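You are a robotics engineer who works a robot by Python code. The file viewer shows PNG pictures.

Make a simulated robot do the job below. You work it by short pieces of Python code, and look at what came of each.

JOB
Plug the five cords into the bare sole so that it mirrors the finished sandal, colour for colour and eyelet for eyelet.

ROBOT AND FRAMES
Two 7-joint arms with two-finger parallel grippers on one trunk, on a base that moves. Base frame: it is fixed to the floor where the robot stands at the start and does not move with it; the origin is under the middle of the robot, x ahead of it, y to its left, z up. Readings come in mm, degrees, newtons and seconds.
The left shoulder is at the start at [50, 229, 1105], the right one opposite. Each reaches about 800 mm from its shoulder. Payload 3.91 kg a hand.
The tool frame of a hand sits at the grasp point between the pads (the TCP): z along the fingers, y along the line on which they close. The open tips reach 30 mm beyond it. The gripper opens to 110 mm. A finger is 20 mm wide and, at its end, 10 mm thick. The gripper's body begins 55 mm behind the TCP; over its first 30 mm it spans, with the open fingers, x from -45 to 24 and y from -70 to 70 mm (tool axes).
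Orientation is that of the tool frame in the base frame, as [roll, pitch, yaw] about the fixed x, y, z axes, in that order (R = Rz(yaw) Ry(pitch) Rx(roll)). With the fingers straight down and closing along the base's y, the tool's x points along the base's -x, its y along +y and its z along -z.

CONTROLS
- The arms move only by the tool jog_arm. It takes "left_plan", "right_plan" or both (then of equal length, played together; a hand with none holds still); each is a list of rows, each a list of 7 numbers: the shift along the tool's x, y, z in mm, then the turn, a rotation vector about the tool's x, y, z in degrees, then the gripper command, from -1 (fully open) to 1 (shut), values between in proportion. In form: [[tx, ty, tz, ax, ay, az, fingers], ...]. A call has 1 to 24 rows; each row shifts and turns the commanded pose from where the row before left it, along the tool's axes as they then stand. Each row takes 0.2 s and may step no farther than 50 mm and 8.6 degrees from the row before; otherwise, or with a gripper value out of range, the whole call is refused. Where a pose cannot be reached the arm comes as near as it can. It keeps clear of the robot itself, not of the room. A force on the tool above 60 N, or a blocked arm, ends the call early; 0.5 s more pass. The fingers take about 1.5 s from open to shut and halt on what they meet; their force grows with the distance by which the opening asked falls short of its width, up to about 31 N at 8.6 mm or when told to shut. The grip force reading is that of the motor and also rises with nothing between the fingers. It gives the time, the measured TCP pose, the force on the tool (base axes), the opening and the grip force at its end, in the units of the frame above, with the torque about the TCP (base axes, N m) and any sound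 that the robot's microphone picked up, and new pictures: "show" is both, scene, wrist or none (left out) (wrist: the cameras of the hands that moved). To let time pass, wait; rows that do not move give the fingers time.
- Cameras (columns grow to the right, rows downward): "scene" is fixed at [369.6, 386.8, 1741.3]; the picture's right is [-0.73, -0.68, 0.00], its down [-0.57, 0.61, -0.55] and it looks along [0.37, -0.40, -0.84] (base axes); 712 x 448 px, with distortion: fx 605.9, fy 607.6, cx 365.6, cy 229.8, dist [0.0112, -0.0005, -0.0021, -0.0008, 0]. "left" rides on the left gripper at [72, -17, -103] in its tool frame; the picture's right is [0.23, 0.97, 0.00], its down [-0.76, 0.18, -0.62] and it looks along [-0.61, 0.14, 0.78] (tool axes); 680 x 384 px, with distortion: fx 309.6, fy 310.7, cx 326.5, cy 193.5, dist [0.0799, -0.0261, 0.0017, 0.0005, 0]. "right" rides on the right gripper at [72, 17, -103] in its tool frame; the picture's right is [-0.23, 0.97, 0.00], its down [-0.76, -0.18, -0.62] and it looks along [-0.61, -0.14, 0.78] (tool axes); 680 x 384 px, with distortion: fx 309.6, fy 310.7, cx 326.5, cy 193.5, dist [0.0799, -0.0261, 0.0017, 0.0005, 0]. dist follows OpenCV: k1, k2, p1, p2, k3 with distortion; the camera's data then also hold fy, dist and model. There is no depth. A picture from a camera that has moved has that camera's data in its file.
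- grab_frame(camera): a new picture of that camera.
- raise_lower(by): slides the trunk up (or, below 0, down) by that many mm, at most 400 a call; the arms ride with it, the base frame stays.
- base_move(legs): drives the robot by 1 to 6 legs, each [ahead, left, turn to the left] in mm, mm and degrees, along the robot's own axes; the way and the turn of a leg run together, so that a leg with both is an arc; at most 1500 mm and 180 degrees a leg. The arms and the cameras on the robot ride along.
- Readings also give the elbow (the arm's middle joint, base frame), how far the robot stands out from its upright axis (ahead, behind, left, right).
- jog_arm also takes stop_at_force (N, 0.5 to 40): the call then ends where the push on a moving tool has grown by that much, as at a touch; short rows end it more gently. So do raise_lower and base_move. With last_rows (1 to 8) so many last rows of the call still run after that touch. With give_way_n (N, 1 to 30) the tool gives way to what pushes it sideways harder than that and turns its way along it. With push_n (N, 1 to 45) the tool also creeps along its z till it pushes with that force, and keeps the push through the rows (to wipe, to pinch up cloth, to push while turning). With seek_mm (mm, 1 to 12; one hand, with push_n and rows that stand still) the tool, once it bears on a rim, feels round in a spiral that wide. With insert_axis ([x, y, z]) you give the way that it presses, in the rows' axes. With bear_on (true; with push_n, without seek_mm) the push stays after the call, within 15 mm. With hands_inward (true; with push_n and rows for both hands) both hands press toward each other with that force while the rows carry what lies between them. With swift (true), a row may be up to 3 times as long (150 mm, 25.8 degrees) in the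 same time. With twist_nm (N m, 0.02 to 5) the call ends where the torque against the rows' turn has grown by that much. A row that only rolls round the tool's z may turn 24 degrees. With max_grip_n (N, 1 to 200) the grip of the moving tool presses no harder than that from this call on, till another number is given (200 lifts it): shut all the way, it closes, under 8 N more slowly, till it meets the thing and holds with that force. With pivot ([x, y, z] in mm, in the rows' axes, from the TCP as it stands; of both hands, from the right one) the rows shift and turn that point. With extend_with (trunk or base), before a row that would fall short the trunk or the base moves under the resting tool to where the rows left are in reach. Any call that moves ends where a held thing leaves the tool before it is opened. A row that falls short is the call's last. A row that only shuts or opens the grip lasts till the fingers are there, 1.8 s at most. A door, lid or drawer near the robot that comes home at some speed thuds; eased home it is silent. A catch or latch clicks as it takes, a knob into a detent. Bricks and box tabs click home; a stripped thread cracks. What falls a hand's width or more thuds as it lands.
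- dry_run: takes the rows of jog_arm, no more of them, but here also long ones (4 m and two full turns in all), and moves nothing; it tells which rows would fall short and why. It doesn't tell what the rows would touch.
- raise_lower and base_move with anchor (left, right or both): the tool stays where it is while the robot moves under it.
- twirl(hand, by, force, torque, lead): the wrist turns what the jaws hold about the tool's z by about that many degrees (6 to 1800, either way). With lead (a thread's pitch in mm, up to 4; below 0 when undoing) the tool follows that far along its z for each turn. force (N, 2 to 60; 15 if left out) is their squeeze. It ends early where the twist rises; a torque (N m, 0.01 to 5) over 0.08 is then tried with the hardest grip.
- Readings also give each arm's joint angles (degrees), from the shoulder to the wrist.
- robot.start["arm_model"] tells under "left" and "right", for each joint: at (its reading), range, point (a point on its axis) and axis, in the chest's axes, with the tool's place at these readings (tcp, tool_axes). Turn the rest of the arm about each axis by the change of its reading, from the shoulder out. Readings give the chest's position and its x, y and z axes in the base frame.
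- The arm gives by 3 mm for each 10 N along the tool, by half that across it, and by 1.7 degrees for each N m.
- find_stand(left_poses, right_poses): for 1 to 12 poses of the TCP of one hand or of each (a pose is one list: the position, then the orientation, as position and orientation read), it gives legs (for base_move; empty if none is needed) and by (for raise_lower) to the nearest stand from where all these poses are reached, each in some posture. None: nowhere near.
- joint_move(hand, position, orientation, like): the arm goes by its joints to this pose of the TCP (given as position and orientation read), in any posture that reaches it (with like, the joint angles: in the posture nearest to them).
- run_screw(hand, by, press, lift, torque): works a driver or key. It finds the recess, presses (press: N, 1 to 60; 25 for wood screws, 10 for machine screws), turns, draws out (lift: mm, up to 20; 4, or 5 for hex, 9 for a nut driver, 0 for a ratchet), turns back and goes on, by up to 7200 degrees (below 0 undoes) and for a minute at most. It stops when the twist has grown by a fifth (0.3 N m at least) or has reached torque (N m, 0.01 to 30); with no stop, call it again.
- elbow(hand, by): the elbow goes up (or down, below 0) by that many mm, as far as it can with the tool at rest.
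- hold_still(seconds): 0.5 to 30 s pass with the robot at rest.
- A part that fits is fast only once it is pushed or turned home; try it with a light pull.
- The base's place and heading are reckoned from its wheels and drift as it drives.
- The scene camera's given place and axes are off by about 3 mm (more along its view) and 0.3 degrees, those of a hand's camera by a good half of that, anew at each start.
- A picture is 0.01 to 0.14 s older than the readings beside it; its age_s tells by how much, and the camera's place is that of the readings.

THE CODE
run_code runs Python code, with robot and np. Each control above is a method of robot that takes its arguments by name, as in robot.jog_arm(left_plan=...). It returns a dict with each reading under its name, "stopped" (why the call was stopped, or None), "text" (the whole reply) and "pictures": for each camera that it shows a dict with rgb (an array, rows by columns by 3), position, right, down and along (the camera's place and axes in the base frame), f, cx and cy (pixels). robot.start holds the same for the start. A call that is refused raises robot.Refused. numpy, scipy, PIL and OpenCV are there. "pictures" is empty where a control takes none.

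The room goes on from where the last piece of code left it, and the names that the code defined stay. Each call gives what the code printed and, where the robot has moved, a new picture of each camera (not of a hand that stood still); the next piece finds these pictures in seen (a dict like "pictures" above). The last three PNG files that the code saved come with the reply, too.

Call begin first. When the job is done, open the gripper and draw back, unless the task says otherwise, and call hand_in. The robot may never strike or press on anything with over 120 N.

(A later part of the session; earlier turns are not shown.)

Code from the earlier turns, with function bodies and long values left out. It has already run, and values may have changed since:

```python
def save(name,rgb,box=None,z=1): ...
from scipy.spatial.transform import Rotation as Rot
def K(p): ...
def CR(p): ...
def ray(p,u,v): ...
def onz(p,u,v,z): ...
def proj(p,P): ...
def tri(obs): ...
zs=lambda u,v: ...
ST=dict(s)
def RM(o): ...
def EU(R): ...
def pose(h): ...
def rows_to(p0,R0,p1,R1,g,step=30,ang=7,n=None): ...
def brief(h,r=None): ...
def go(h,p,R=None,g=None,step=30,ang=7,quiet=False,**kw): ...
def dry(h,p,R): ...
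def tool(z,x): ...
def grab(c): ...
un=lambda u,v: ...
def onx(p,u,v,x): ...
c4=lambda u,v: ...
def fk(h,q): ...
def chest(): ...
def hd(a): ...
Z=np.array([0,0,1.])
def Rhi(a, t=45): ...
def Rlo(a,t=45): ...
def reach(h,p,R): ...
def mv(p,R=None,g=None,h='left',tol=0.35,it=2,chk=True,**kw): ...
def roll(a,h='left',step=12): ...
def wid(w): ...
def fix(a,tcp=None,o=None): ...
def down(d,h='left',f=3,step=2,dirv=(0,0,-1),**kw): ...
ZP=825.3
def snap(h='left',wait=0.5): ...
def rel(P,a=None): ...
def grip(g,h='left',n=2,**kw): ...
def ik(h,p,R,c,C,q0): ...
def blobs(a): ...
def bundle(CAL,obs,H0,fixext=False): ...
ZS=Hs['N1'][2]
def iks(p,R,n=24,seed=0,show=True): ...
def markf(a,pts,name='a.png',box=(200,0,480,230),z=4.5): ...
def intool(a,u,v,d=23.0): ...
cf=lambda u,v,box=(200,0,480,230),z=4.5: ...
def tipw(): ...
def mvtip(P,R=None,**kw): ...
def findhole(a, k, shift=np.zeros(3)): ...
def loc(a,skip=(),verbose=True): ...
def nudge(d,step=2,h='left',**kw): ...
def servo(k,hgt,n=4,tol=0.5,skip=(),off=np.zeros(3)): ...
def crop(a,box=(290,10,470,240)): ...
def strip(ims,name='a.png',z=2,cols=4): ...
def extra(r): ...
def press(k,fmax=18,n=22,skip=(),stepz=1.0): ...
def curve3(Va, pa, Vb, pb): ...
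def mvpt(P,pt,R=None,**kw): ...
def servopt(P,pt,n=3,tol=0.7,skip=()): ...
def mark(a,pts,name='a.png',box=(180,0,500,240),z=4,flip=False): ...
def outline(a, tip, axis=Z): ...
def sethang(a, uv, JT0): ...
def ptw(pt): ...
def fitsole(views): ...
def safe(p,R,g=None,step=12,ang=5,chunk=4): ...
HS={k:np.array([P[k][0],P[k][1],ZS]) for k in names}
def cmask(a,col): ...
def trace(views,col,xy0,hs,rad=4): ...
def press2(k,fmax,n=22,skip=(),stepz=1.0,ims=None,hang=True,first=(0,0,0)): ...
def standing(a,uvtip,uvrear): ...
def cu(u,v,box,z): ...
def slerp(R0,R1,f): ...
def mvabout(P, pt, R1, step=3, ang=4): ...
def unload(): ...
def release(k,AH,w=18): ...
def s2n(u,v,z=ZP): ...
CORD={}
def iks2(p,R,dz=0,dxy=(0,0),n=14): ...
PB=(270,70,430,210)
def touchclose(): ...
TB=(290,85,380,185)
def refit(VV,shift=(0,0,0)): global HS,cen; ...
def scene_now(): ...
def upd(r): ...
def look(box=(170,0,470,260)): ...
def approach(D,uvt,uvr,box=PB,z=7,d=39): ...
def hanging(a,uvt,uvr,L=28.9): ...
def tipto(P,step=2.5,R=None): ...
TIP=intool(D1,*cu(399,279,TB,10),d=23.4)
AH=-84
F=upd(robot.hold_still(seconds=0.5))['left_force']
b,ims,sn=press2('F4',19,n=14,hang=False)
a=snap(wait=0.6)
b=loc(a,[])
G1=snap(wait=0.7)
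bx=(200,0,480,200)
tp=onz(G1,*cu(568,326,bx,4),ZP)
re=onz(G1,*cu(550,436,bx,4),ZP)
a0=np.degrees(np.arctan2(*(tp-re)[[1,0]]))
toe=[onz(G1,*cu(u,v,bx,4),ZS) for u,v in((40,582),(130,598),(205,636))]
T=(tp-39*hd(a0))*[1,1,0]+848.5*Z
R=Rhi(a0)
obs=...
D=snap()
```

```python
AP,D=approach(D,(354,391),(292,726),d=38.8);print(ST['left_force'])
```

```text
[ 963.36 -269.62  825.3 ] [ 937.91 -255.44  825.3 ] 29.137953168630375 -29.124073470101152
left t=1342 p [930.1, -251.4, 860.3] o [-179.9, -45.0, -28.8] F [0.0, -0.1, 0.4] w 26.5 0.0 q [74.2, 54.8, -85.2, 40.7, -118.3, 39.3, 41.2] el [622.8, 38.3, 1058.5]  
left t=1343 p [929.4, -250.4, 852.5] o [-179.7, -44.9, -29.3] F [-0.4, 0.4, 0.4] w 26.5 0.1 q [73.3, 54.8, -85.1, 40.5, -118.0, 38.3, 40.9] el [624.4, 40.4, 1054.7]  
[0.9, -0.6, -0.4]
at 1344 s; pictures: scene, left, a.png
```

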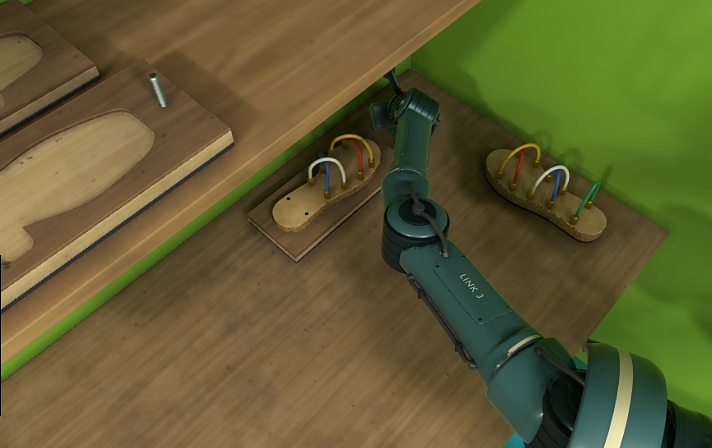

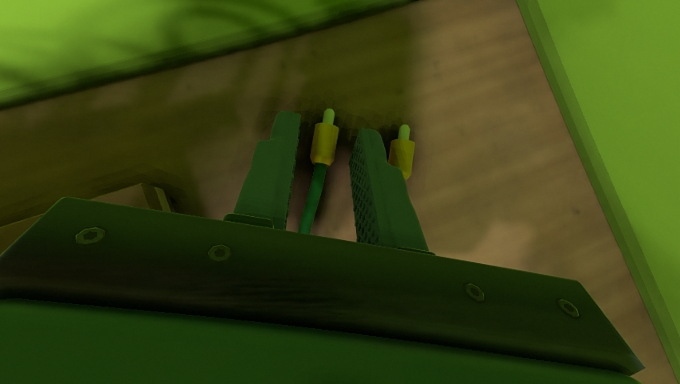

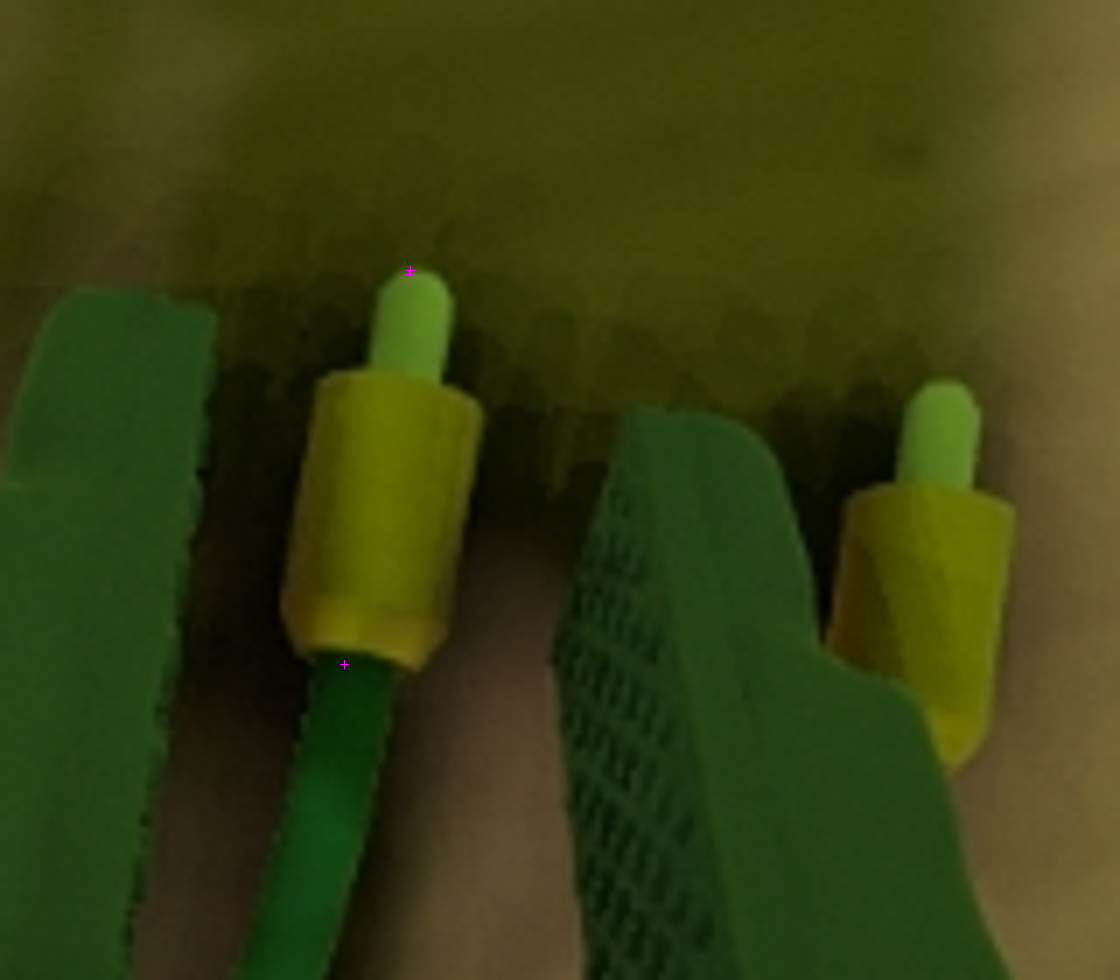

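```python
nudge(0.3*hd(AP-90));D1=touchclose()
```

```text
left t=1346 p [929.3, -251.0, 849.2] o [-179.8, -44.9, -29.3] F [0.2, -0.1, 0.0] w 26.5 0.0 q [72.8, 54.3, -85.1, 40.0, -118.0, 37.8, 40.9] el [623.3, 38.9, 1052.7] STOP: stopped in row 10 (left hand): the force on the tool changed by as much as was asked; the commanded pose now lies on the row's line, as far along as the tool got
left t=1347 p [929.2, -251.0, 849.2] o [-179.8, -44.9, -29.3] F [-0.2, 0.0, -0.1] w 16.6 0.1 q [72.8, 54.4, -85.1, 40.0, -118.0, 37.8, 41.0] el [623.3, 38.9, 1052.7]  
left t=1348 p [929.3, -250.9, 849.2] o [-179.8, -44.9, -29.3] F [0.8, -0.9, -0.4] w 10.4 30.7 q [72.8, 54.4, -85.1, 40.0, -118.0, 37.8, 40.9] el [623.3, 38.9, 1052.7]  
depth 23.90000000000009
at 1349 s; pictures: scene, left, a.png
```

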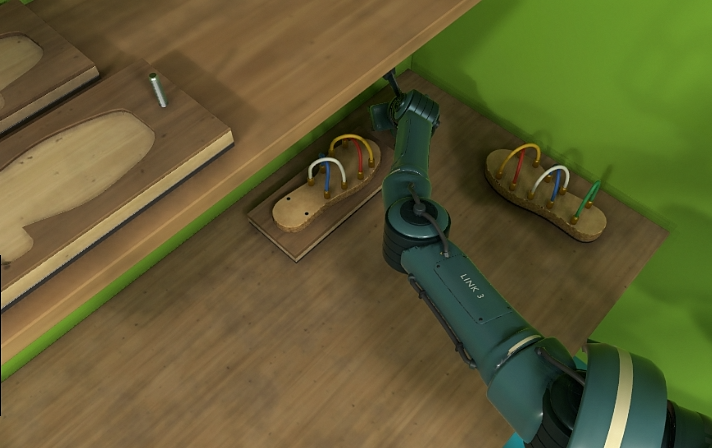

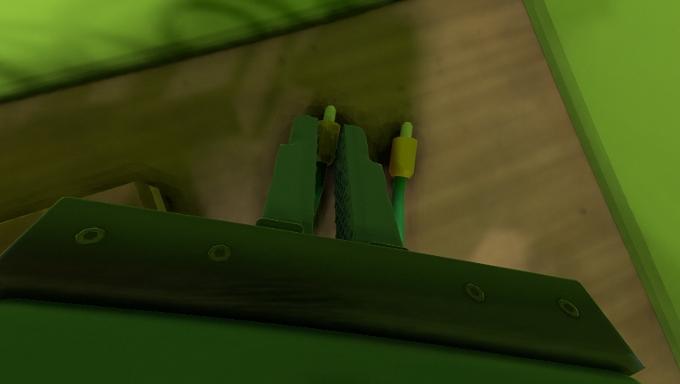

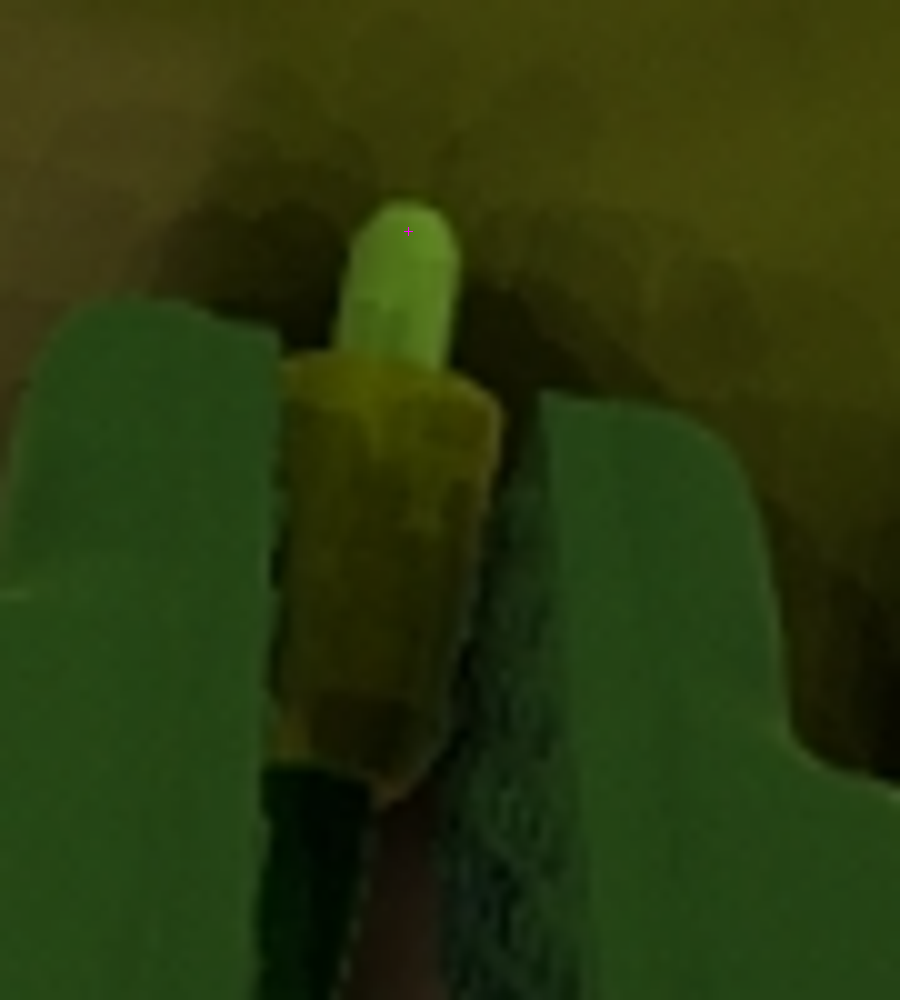

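```python
TIP=intool(D1,*cu(410,199,TB,10),d=23.0);print(TIP)
nudge(30*Z,step=4)
safe([915,-245,1000],Rhi(-30),step=10)
safe([780,-205,1015],Rhi(-35),step=10)
safe([755,-60,1015],Rhi(-50),step=12)
safe([770,70,1012],Rhi(-75),step=12)
roll(-180,step=9)
AH=-88
mvabout([800,45,ZS+100],TIP,Rlo(AH),step=6,ang=3)
H1=snap(wait=1.5);b=loc(H1,[]);bx=(250,0,480,200);markf(b,[b['tcp']+b['R']@TIP],'a.png',bx,5)
```

```text
[11.65  0.46 44.18]
left t=1356 p [913.0, -246.3, 999.6] o [179.6, -44.9, -29.3] F [0.6, -0.5, 0.0] w 10.4 31.1 q [88.1, 62.9, -80.9, 55.9, -120.4, 57.9, 37.8] el [637.9, 71.7, 1106.3]  
left t=1361 p [781.1, -200.0, 1015.0] o [-179.9, -44.9, -35.3] F [0.3, 0.5, -0.7] w 10.4 30.6 q [86.9, 81.1, -79.1, 99.7, -125.2, 70.3, 55.6] el [639.5, 169.2, 1107.0]  
left t=1366 p [755.4, -61.1, 1015.0] o [-179.6, -45.5, -50.2] F [0.3, 0.3, -0.2] w 10.4 31.0 q [87.1, 112.0, -79.6, 117.4, -106.5, 55.4, 29.6] el [567.1, 324.4, 1113.6]  
left t=1371 p [768.9, 67.0, 1012.2] o [180.0, -45.0, -75.1] F [-0.2, -0.6, -0.1] w 10.4 30.9 q [98.5, 127.9, -84.9, 102.1, -67.6, 64.9, -35.9] el [503.8, 376.9, 1078.1]  
left t=1376 p [771.5, 67.6, 1012.8] o [-179.9, 44.8, 104.9] F [-0.5, 0.4, -0.2] w 10.4 31.1 q [63.4, 131.2, -77.1, 101.5, -39.4, 46.3, 126.9] el [497.2, 372.4, 1197.2]  
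left t=1378 p [797.6, 69.2, 1003.3] o [179.9, 45.2, 92.2] F [0.5, -0.2, -0.3] w 10.4 30.8 q [67.8, 122.3, -78.7, 86.7, -36.1, 60.6, 111.5] el [531.7, 352.7, 1166.7]  
no holes
at 1380 s; pictures: scene, left, a.png
```

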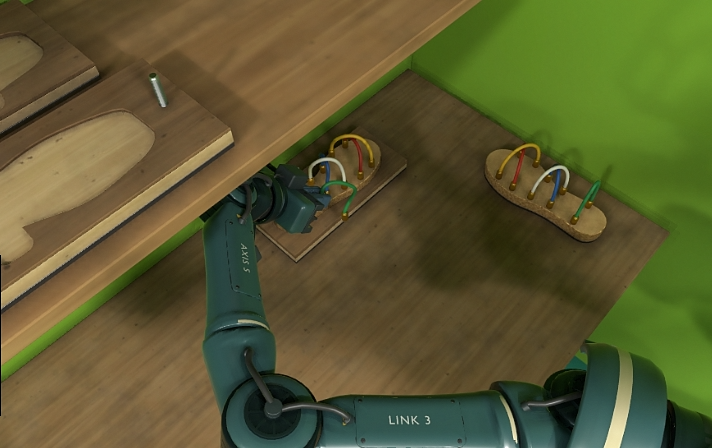

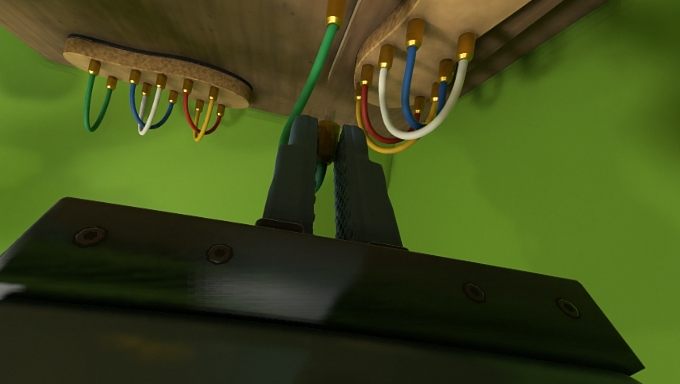

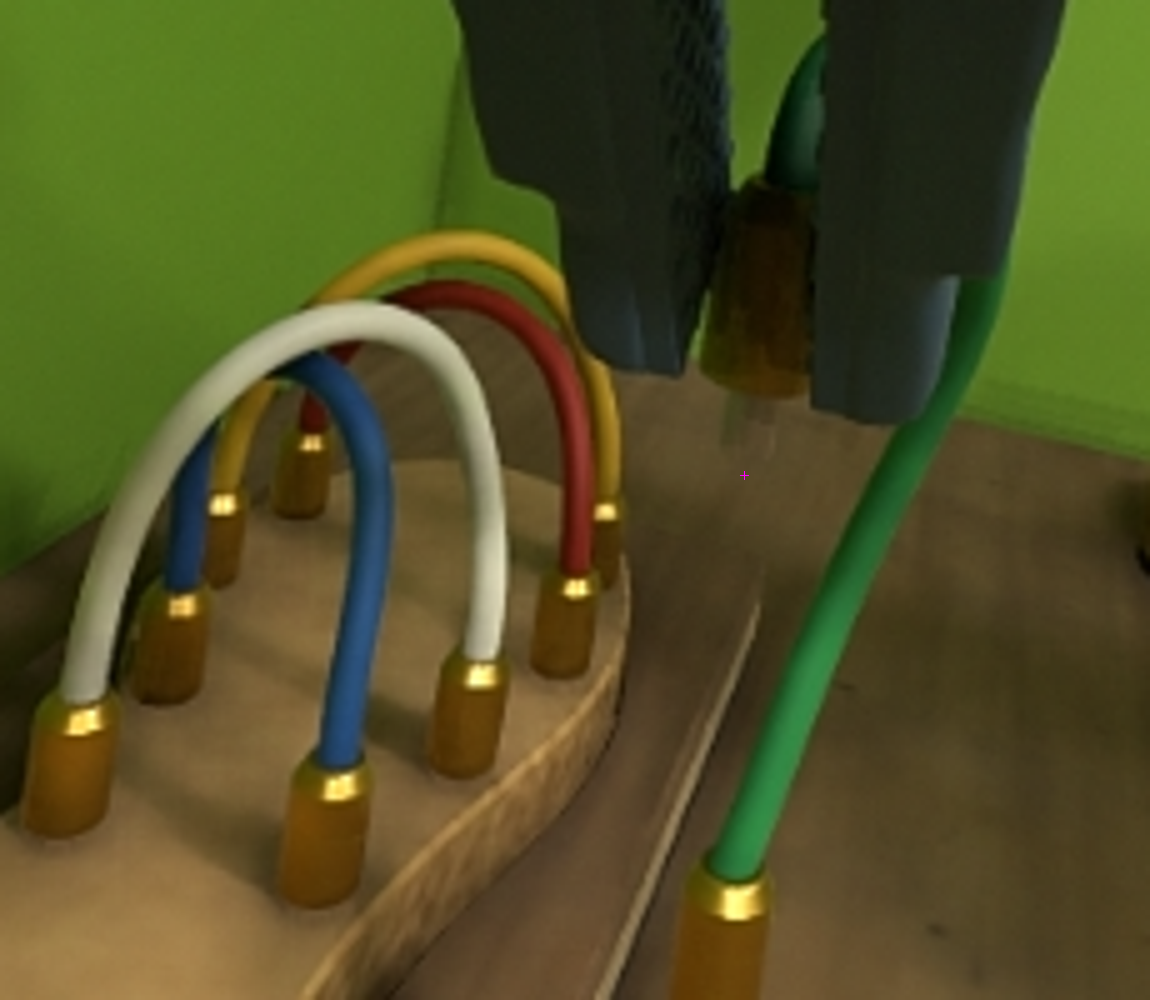

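```python
sc=scene_now();mark(sc,[tipw()],'a.png',(290,150,390,240),10)
```

```text
at 1380 s; pictures: a.png
```

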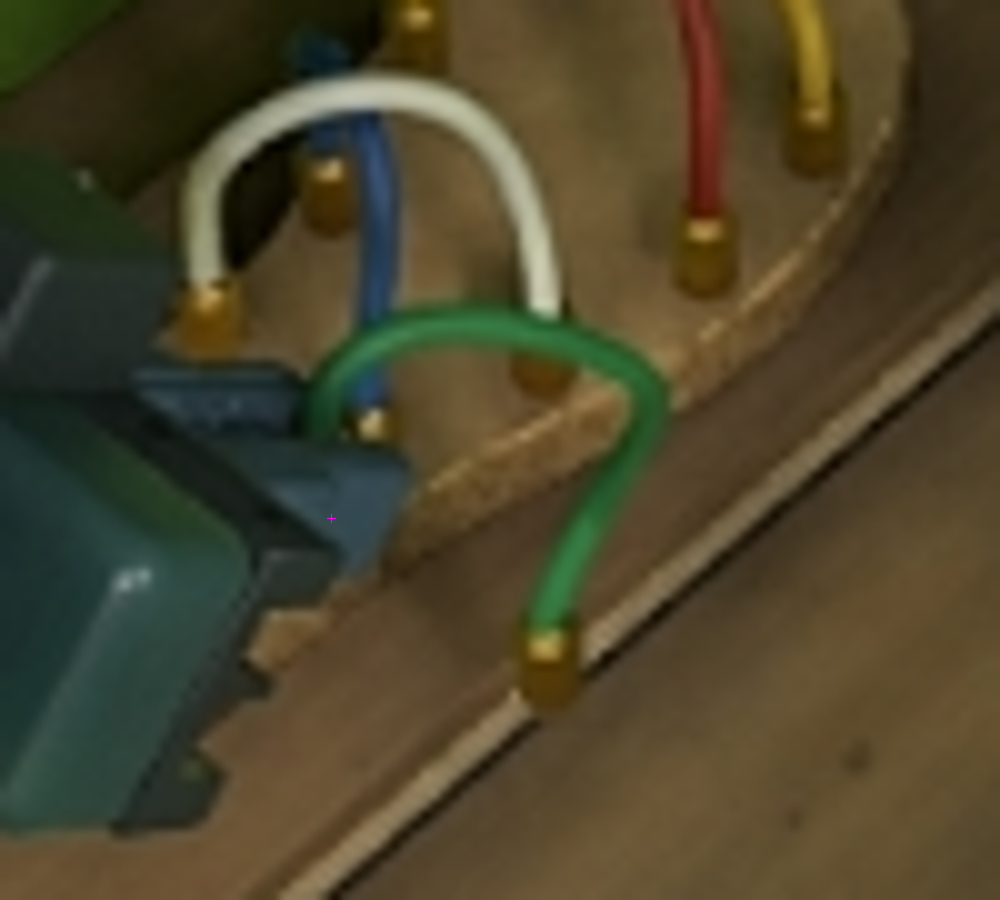

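```python
X,res=tri([(H1,*cf(737,872,bx,5)),(sc,*cu(548,628,(290,150,390,240),10))]);print(X,res,X-28.9*Z-tipw())
X,res=tri([(H1,*cf(985,270,bx,5)),(sc,*cu(650,390,(290,150,390,240),10))]);print(X,res,X-tipw())
```

```text
[796.64   3.53 894.51] [1.29, 1.29] [ -2.09 -42.4  -98.64]
[777.71  -2.36 975.65] [2.91, 2.91] [-21.01 -48.29  11.41]
at 1380 s; pictures: none, as the robot has not moved
```

```python
P=np.array([765,75,ZS+135])
mvabout(P,TIP,Rlo(AH),step=6)
Rt=Rot.from_rotvec(np.radians(45)*np.array([0,1,0])).as_matrix()@Rlo(AH)
print(reach('left',P-Rt@TIP,Rt))
mvabout(P,TIP,Rt,ang=3);a1=snap(wait=1.2);s1=grab('scene')
mvabout(P,TIP,Rlo(AH),ang=2.5);H1=snap(wait=1.5)
save('a.png',np.hstack([a1['rgb'][0:260,200:520][::-1,::-1],H1['rgb'][0:260,200:520][::-1,::-1]]),z=2.2)
```

```text
left t=1382 p [763.5, 96.7, 1037.8] o [-179.6, 44.8, 92.0] F [-0.6, -0.1, -0.1] w 10.4 31.1 q [68.8, 130.5, -75.6, 93.1, -36.1, 64.8, 113.8] el [493.8, 375.7, 1182.3]  
True
left t=1386 p [794.0, 98.3, 1029.8] o [-126.3, 28.8, 126.2] F [0.9, -0.4, -0.4] w 10.4 30.9 q [58.3, 106.4, -72.7, 51.5, -19.1, 104.5, 130.7] el [588.4, 286.6, 1148.7]  
left t=1393 p [762.6, 99.7, 1039.0] o [-180.0, 45.0, 92.1] F [0.2, 0.6, 0.1] w 10.4 31.0 q [68.0, 131.3, -75.4, 93.4, -35.3, 64.4, 113.4] el [490.7, 374.6, 1184.6]
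at 1395 s; pictures: scene, left, a.png
```

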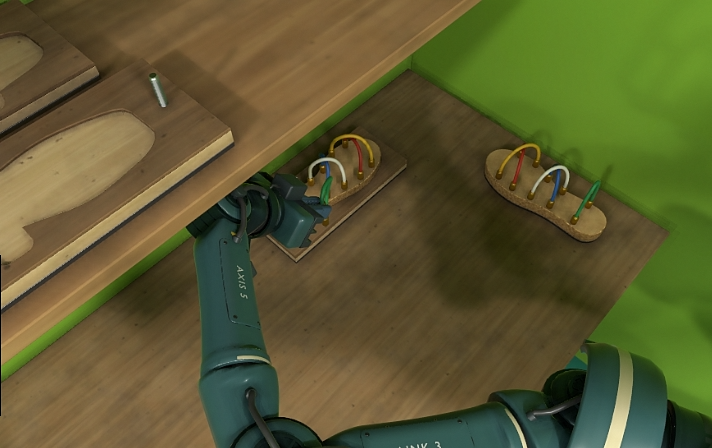

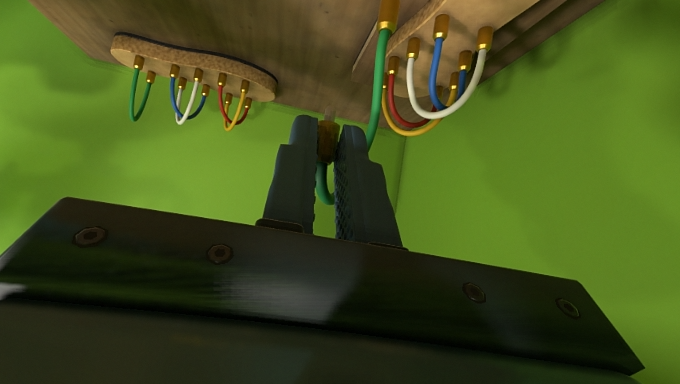

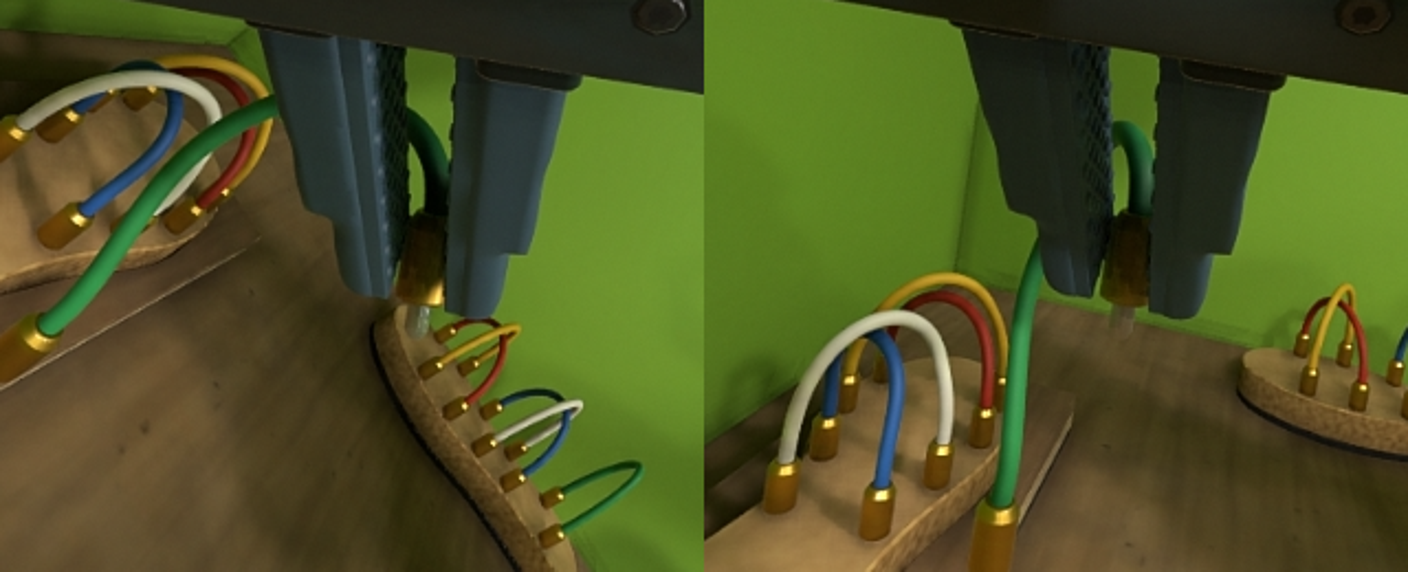

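```python
sc=scene_now()
X,res=tri([(H1,386,28.5),(sc,325.3,217.5)]);off=X-28.9*Z-tipw();print(X,res,off)
AH=-78
off2=Rot.from_euler('z',10,degrees=True).apply(off);print(off2)
P=np.array([903,44,ZS+16])-off2
mvabout([P[0]-40,P[1]+10,P[2]+8],TIP,Rlo(AH),step=5,ang=2);mvabout(P,TIP,Rlo(AH),step=3)
H2=snap(wait=1.5);sc=scene_now();print(P)
mark(sc,[tipw()+off2,tipw()+off2+28.9*Z,HS['F5'],HS['N5']],'a.png',(250,150,350,240),10)
```

```text
[792.26  49.9  932.58] [1.73, 1.73] [ 28.27 -26.73 -95.74]
[ 32.48 -21.41 -95.74]
left t=1398 p [826.6, 97.8, 1024.0] o [-180.0, 45.0, 102.0] F [0.6, 0.7, -0.5] w 10.4 30.1 q [65.3, 124.2, -75.9, 83.1, -36.6, 58.9, 117.6] el [524.9, 354.9, 1177.9]  
left t=1402 p [865.4, 88.8, 1016.5] o [-180.0, 45.0, 102.0] F [-0.1, 0.7, -1.0] w 10.4 30.9 q [63.4, 116.2, -73.9, 71.3, -36.6, 62.2, 115.0] el [555.7, 327.0, 1167.0]  
[870.52  65.41 976.25]
at 1403 s; pictures: scene, left, a.png
```

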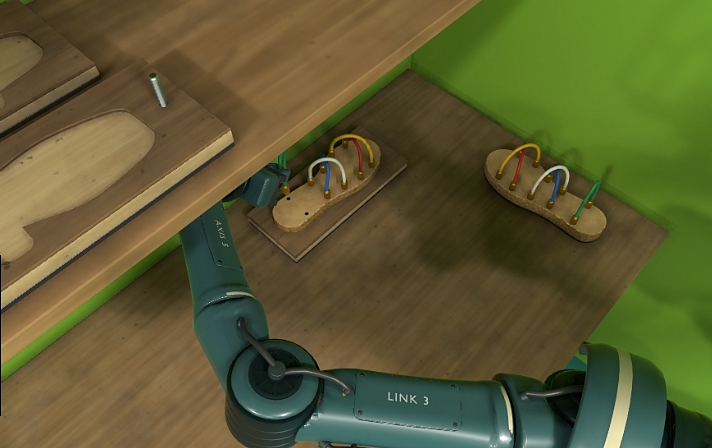

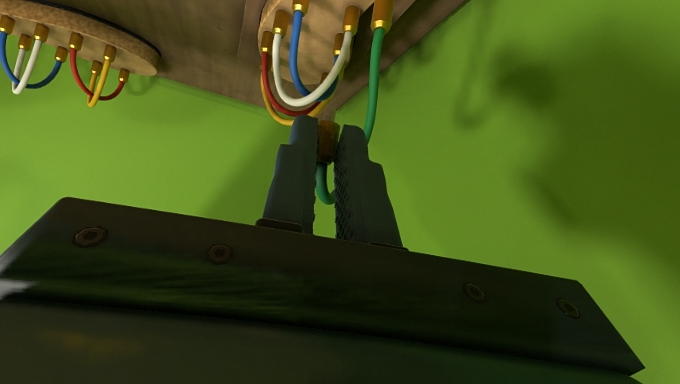

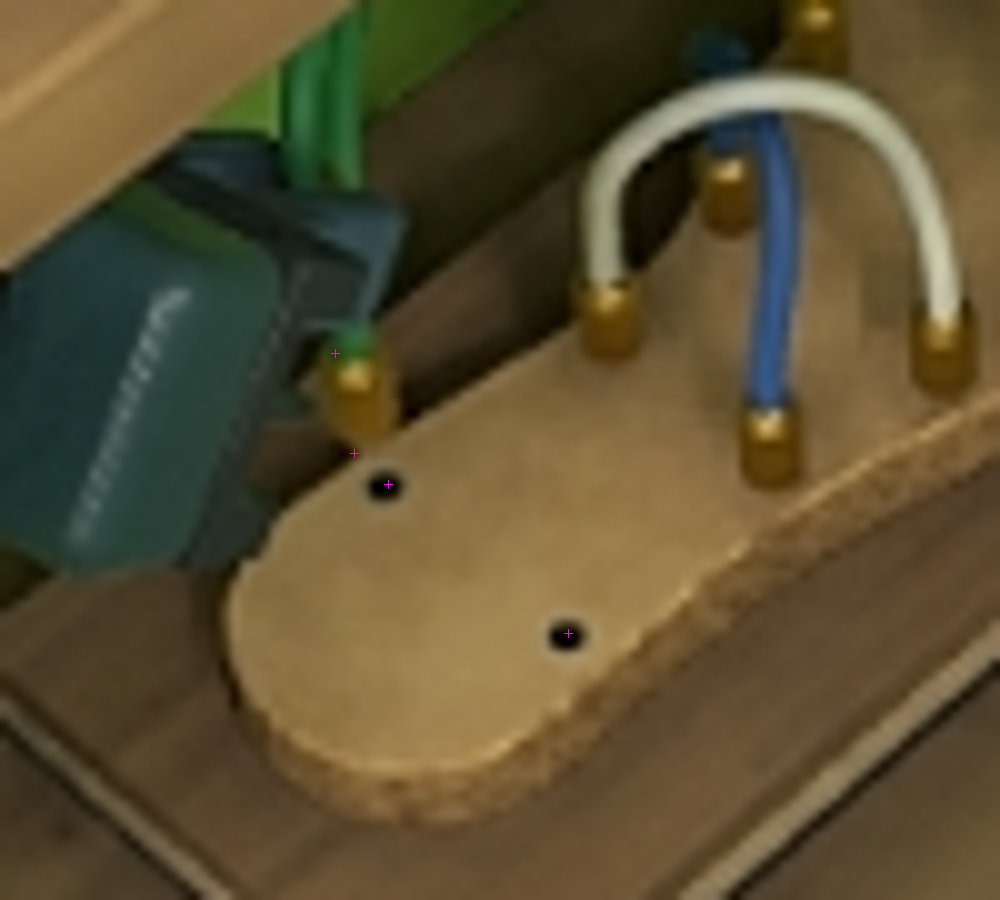

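```python
ims=[];scs=[]
def tipto(P,step=2.5,R=None):
    mvabout(P,TIP,Rlo(AH) if R is None else R,step=step);a=snap(wait=0.7);ims.append(a['rgb'][0:230,220:500][::-1,::-1]);scs.append(grab('scene')['rgb'][150:240,250:350]);print('   F',ST['left_force']);return a
tipto([875,73,ZS+108]);tipto([875,73,ZS+93]);tipto([856,70,ZS+89]);a=tipto([838,64,ZS+78])
save('a.png',np.vstack([np.hstack(ims[:2]),np.hstack(ims[2:])]),z=2.0);save('b.png',np.hstack(scs),z=4)
```

```text
left t=1404 p [868.1, 93.8, 1012.5] o [-180.0, 45.0, 102.0] F [-0.2, 0.3, -1.5] w 10.4 31.1 q [63.8, 115.7, -74.9, 69.4, -36.0, 62.8, 113.5] el [558.3, 325.0, 1162.8]  
   F [0.3, -0.1, -0.5]
left t=1407 p [871.5, 94.8, 996.1] o [-180.0, 45.0, 102.0] F [-0.3, 0.8, -0.7] w 10.4 31.2 q [64.8, 115.2, -78.0, 69.4, -34.7, 61.2, 111.5] el [559.8, 324.1, 1161.2]  
   F [-0.4, 0.5, 0.5]
left t=1410 p [849.9, 92.7, 992.5] o [179.9, 45.0, 102.0] F [0.2, -0.1, -0.1] w 10.4 31.2 q [67.7, 118.6, -80.8, 76.6, -36.4, 58.0, 113.7] el [546.4, 338.6, 1161.9]  
   F [-0.2, 0.0, -0.4]
left t=1413 p [834.2, 86.8, 983.2] o [179.9, 45.0, 102.0] F [-0.1, 0.5, -0.2] w 10.4 30.5 q [67.7, 120.6, -82.7, 82.0, -36.1, 54.2, 114.3] el [539.0, 347.3, 1168.1]  
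   F [0.2, -0.6, -0.2]
at 1414 s; pictures: scene, left, a.png, b.png
```

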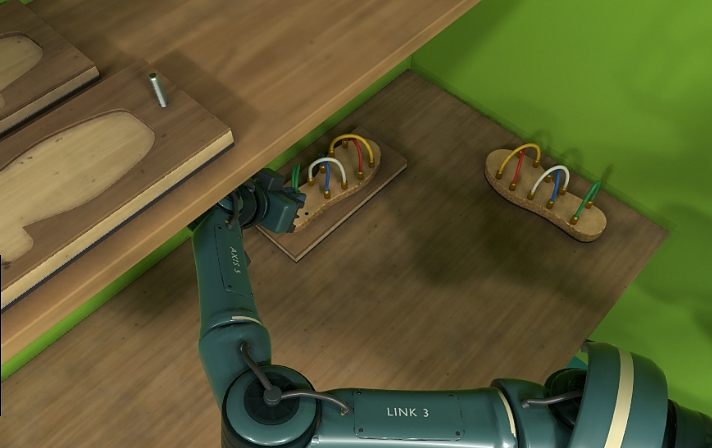

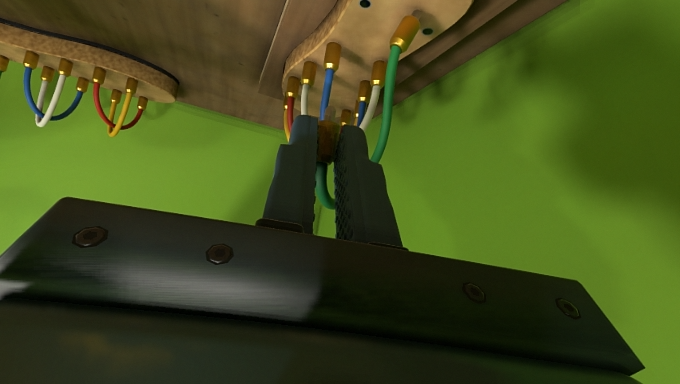

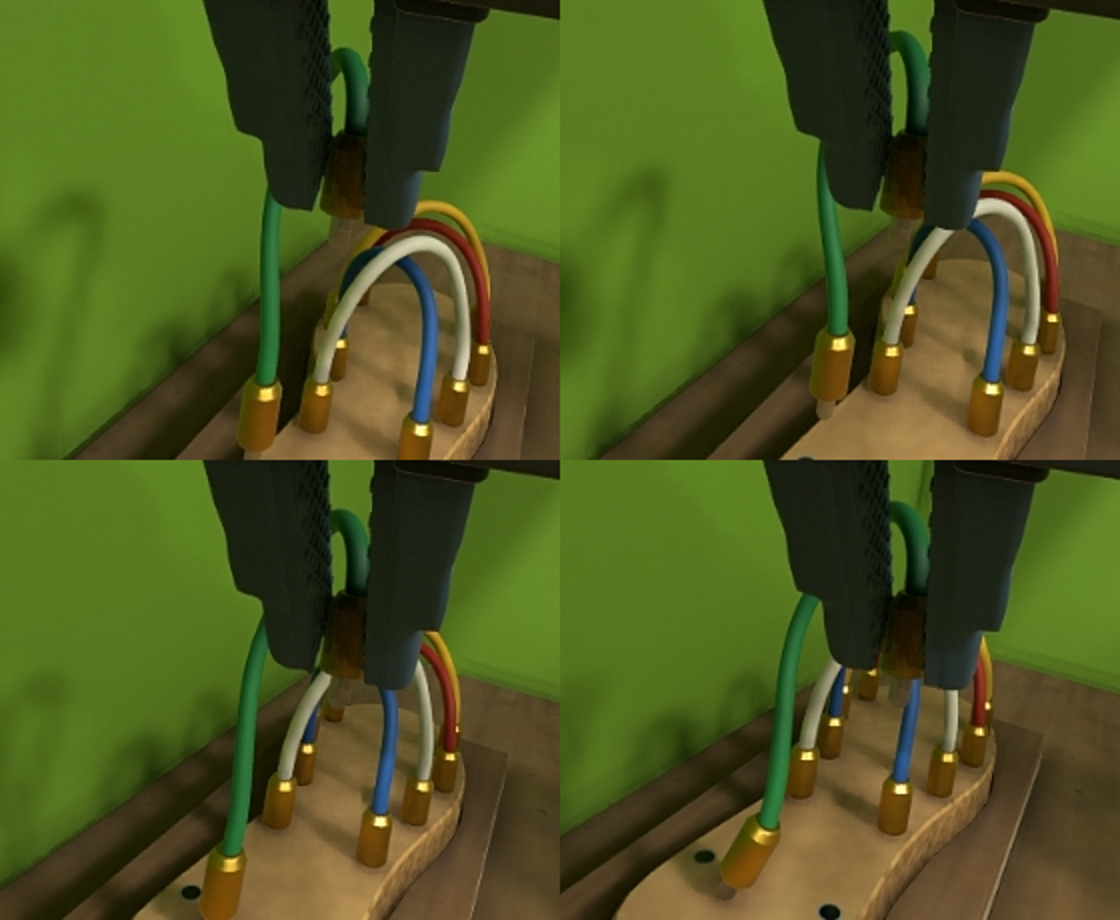

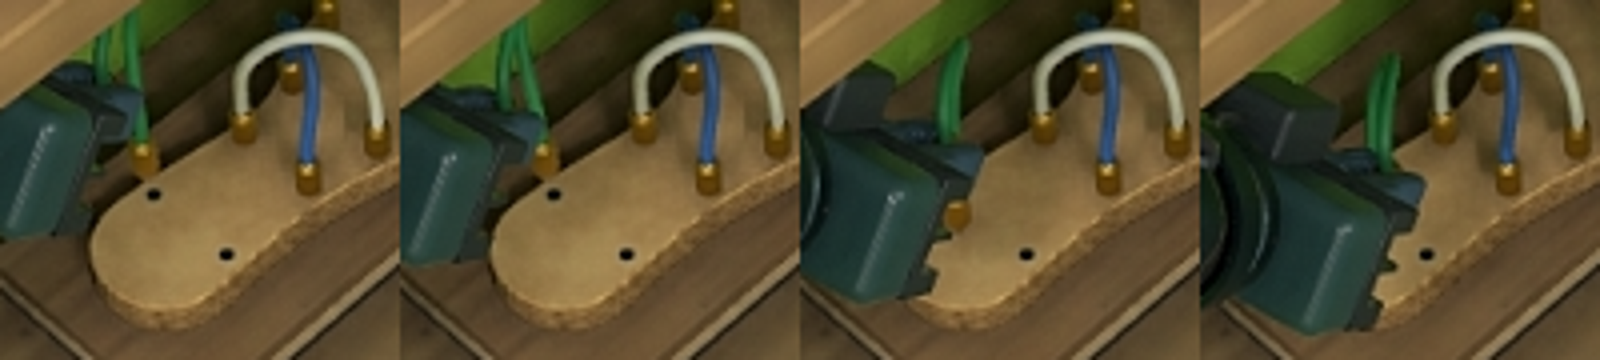

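```python
ims=[];scs=[]
tipto([828,60,ZS+66]);tipto([825,54,ZS+50]);AH=-84;tipto([830,46,ZS+32]);a=tipto([842,41,ZS+16])
save('a.png',np.vstack([np.hstack(ims[:2]),np.hstack(ims[2:])]),z=2.2)
```

```text
left t=1415 p [822.6, 83.1, 970.2] o [-180.0, 45.0, 102.0] F [-0.4, -0.2, -0.4] w 10.4 30.7 q [68.0, 121.9, -85.2, 86.0, -35.7, 50.8, 114.0] el [531.3, 349.9, 1167.7]  
   F [0.5, 1.2, -0.2]
left t=1418 p [819.1, 76.1, 953.5] o [-180.0, 45.0, 102.0] F [-1.0, -0.9, 0.2] w 10.4 31.0 q [68.4, 120.9, -87.6, 86.7, -35.3, 48.1, 113.1] el [535.3, 348.0, 1161.5]  
   F [-0.5, -0.3, 0.1]
left t=1421 p [827.2, 67.2, 936.8] o [-179.7, 45.0, 95.9] F [-0.6, 0.3, 0.2] w 10.4 30.8 q [70.8, 115.8, -90.5, 80.0, -33.2, 53.2, 105.4] el [554.1, 330.8, 1146.2]  
   F [0.6, -0.7, -0.6]
left t=1424 p [840.3, 64.1, 919.5] o [-179.8, 45.0, 96.4] F [0.4, 0.5, -0.5] w 10.4 31.0 q [72.2, 113.1, -93.1, 76.3, -32.3, 52.9, 103.8] el [565.8, 326.7, 1137.5]  
   F [0.3, -0.2, -0.4]
at 1425 s; pictures: scene, left, a.png
```

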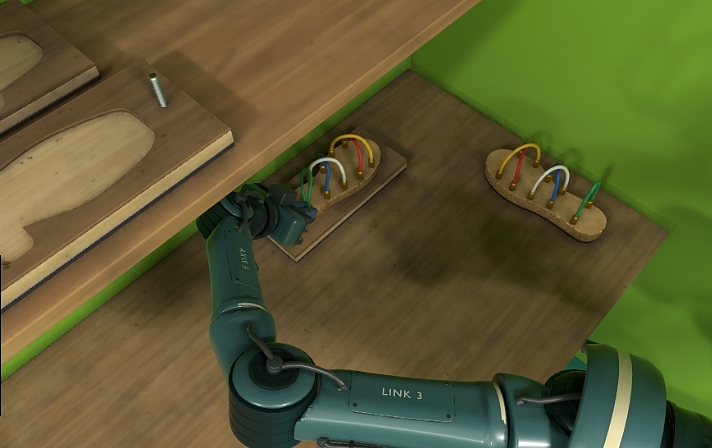

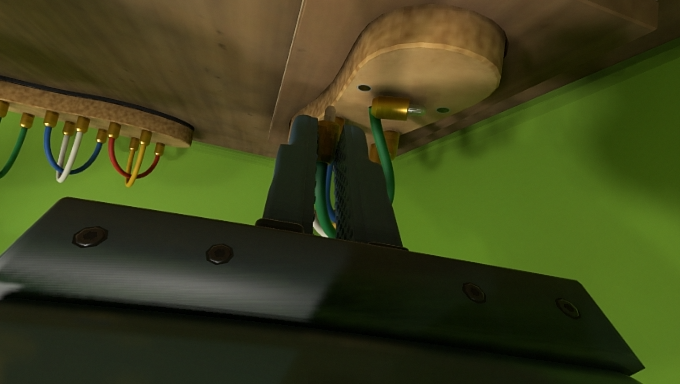

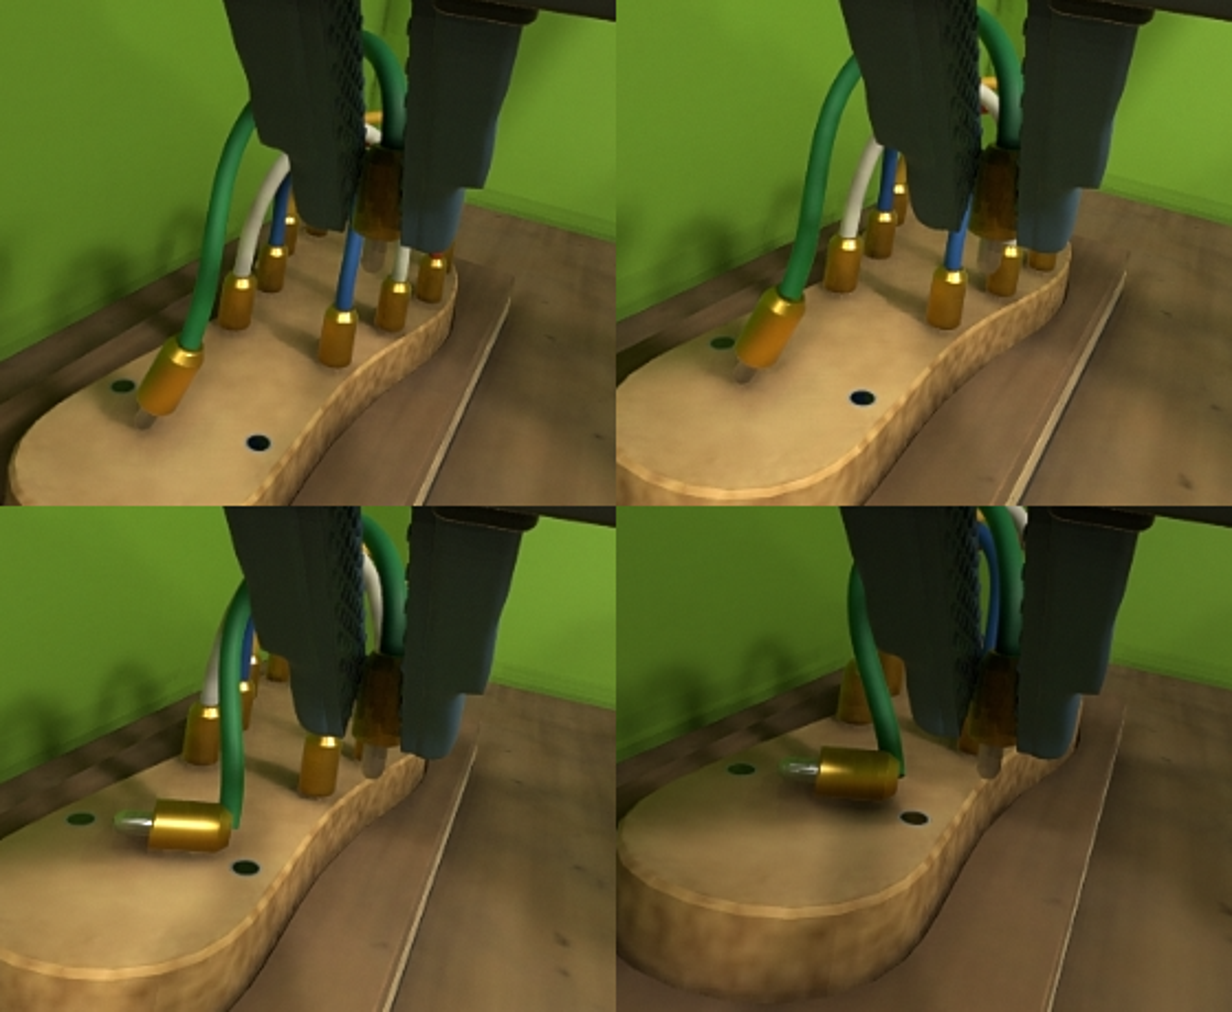

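```python
ims=[];scs=[]
mvabout([836,52,ZS+60],TIP,Rlo(AH),step=3);AH=-78
mvabout([850,66,ZS+104],TIP,Rlo(AH),step=3)
tipto([874,72,ZS+102]);upd(robot.hold_still(seconds=1.5));H2=snap(wait=0.5);sc=scene_now()
mark(sc,[HS['F5'],HS['N5']],'a.png',(250,150,350,240),10);mark(H2,[],'b.png',(340,0,440,90),10)
```

```text
left t=1428 p [832.3, 75.5, 964.9] o [179.7, 45.2, 96.0] F [0.8, -0.7, -0.2] w 10.4 30.4 q [68.9, 117.4, -84.8, 79.1, -34.3, 57.2, 107.8] el [549.7, 338.0, 1155.3]  
left t=1433 p [844.0, 88.9, 1007.5] o [179.5, 44.9, 101.1] F [-1.1, 0.1, -1.0] w 10.4 31.0 q [68.1, 119.5, -78.6, 78.4, -38.6, 59.0, 116.0] el [541.0, 340.9, 1164.9]  
left t=1436 p [868.4, 95.7, 1005.8] o [-180.0, 45.3, 102.2] F [0.3, 0.0, -0.7] w 10.4 31.1 q [67.8, 115.3, -78.0, 69.8, -37.6, 62.4, 113.5] el [561.3, 326.7, 1158.6]  
   F [-0.4, 0.0, 0.2]
at 1439 s; pictures: scene, left, a.png, b.png
```

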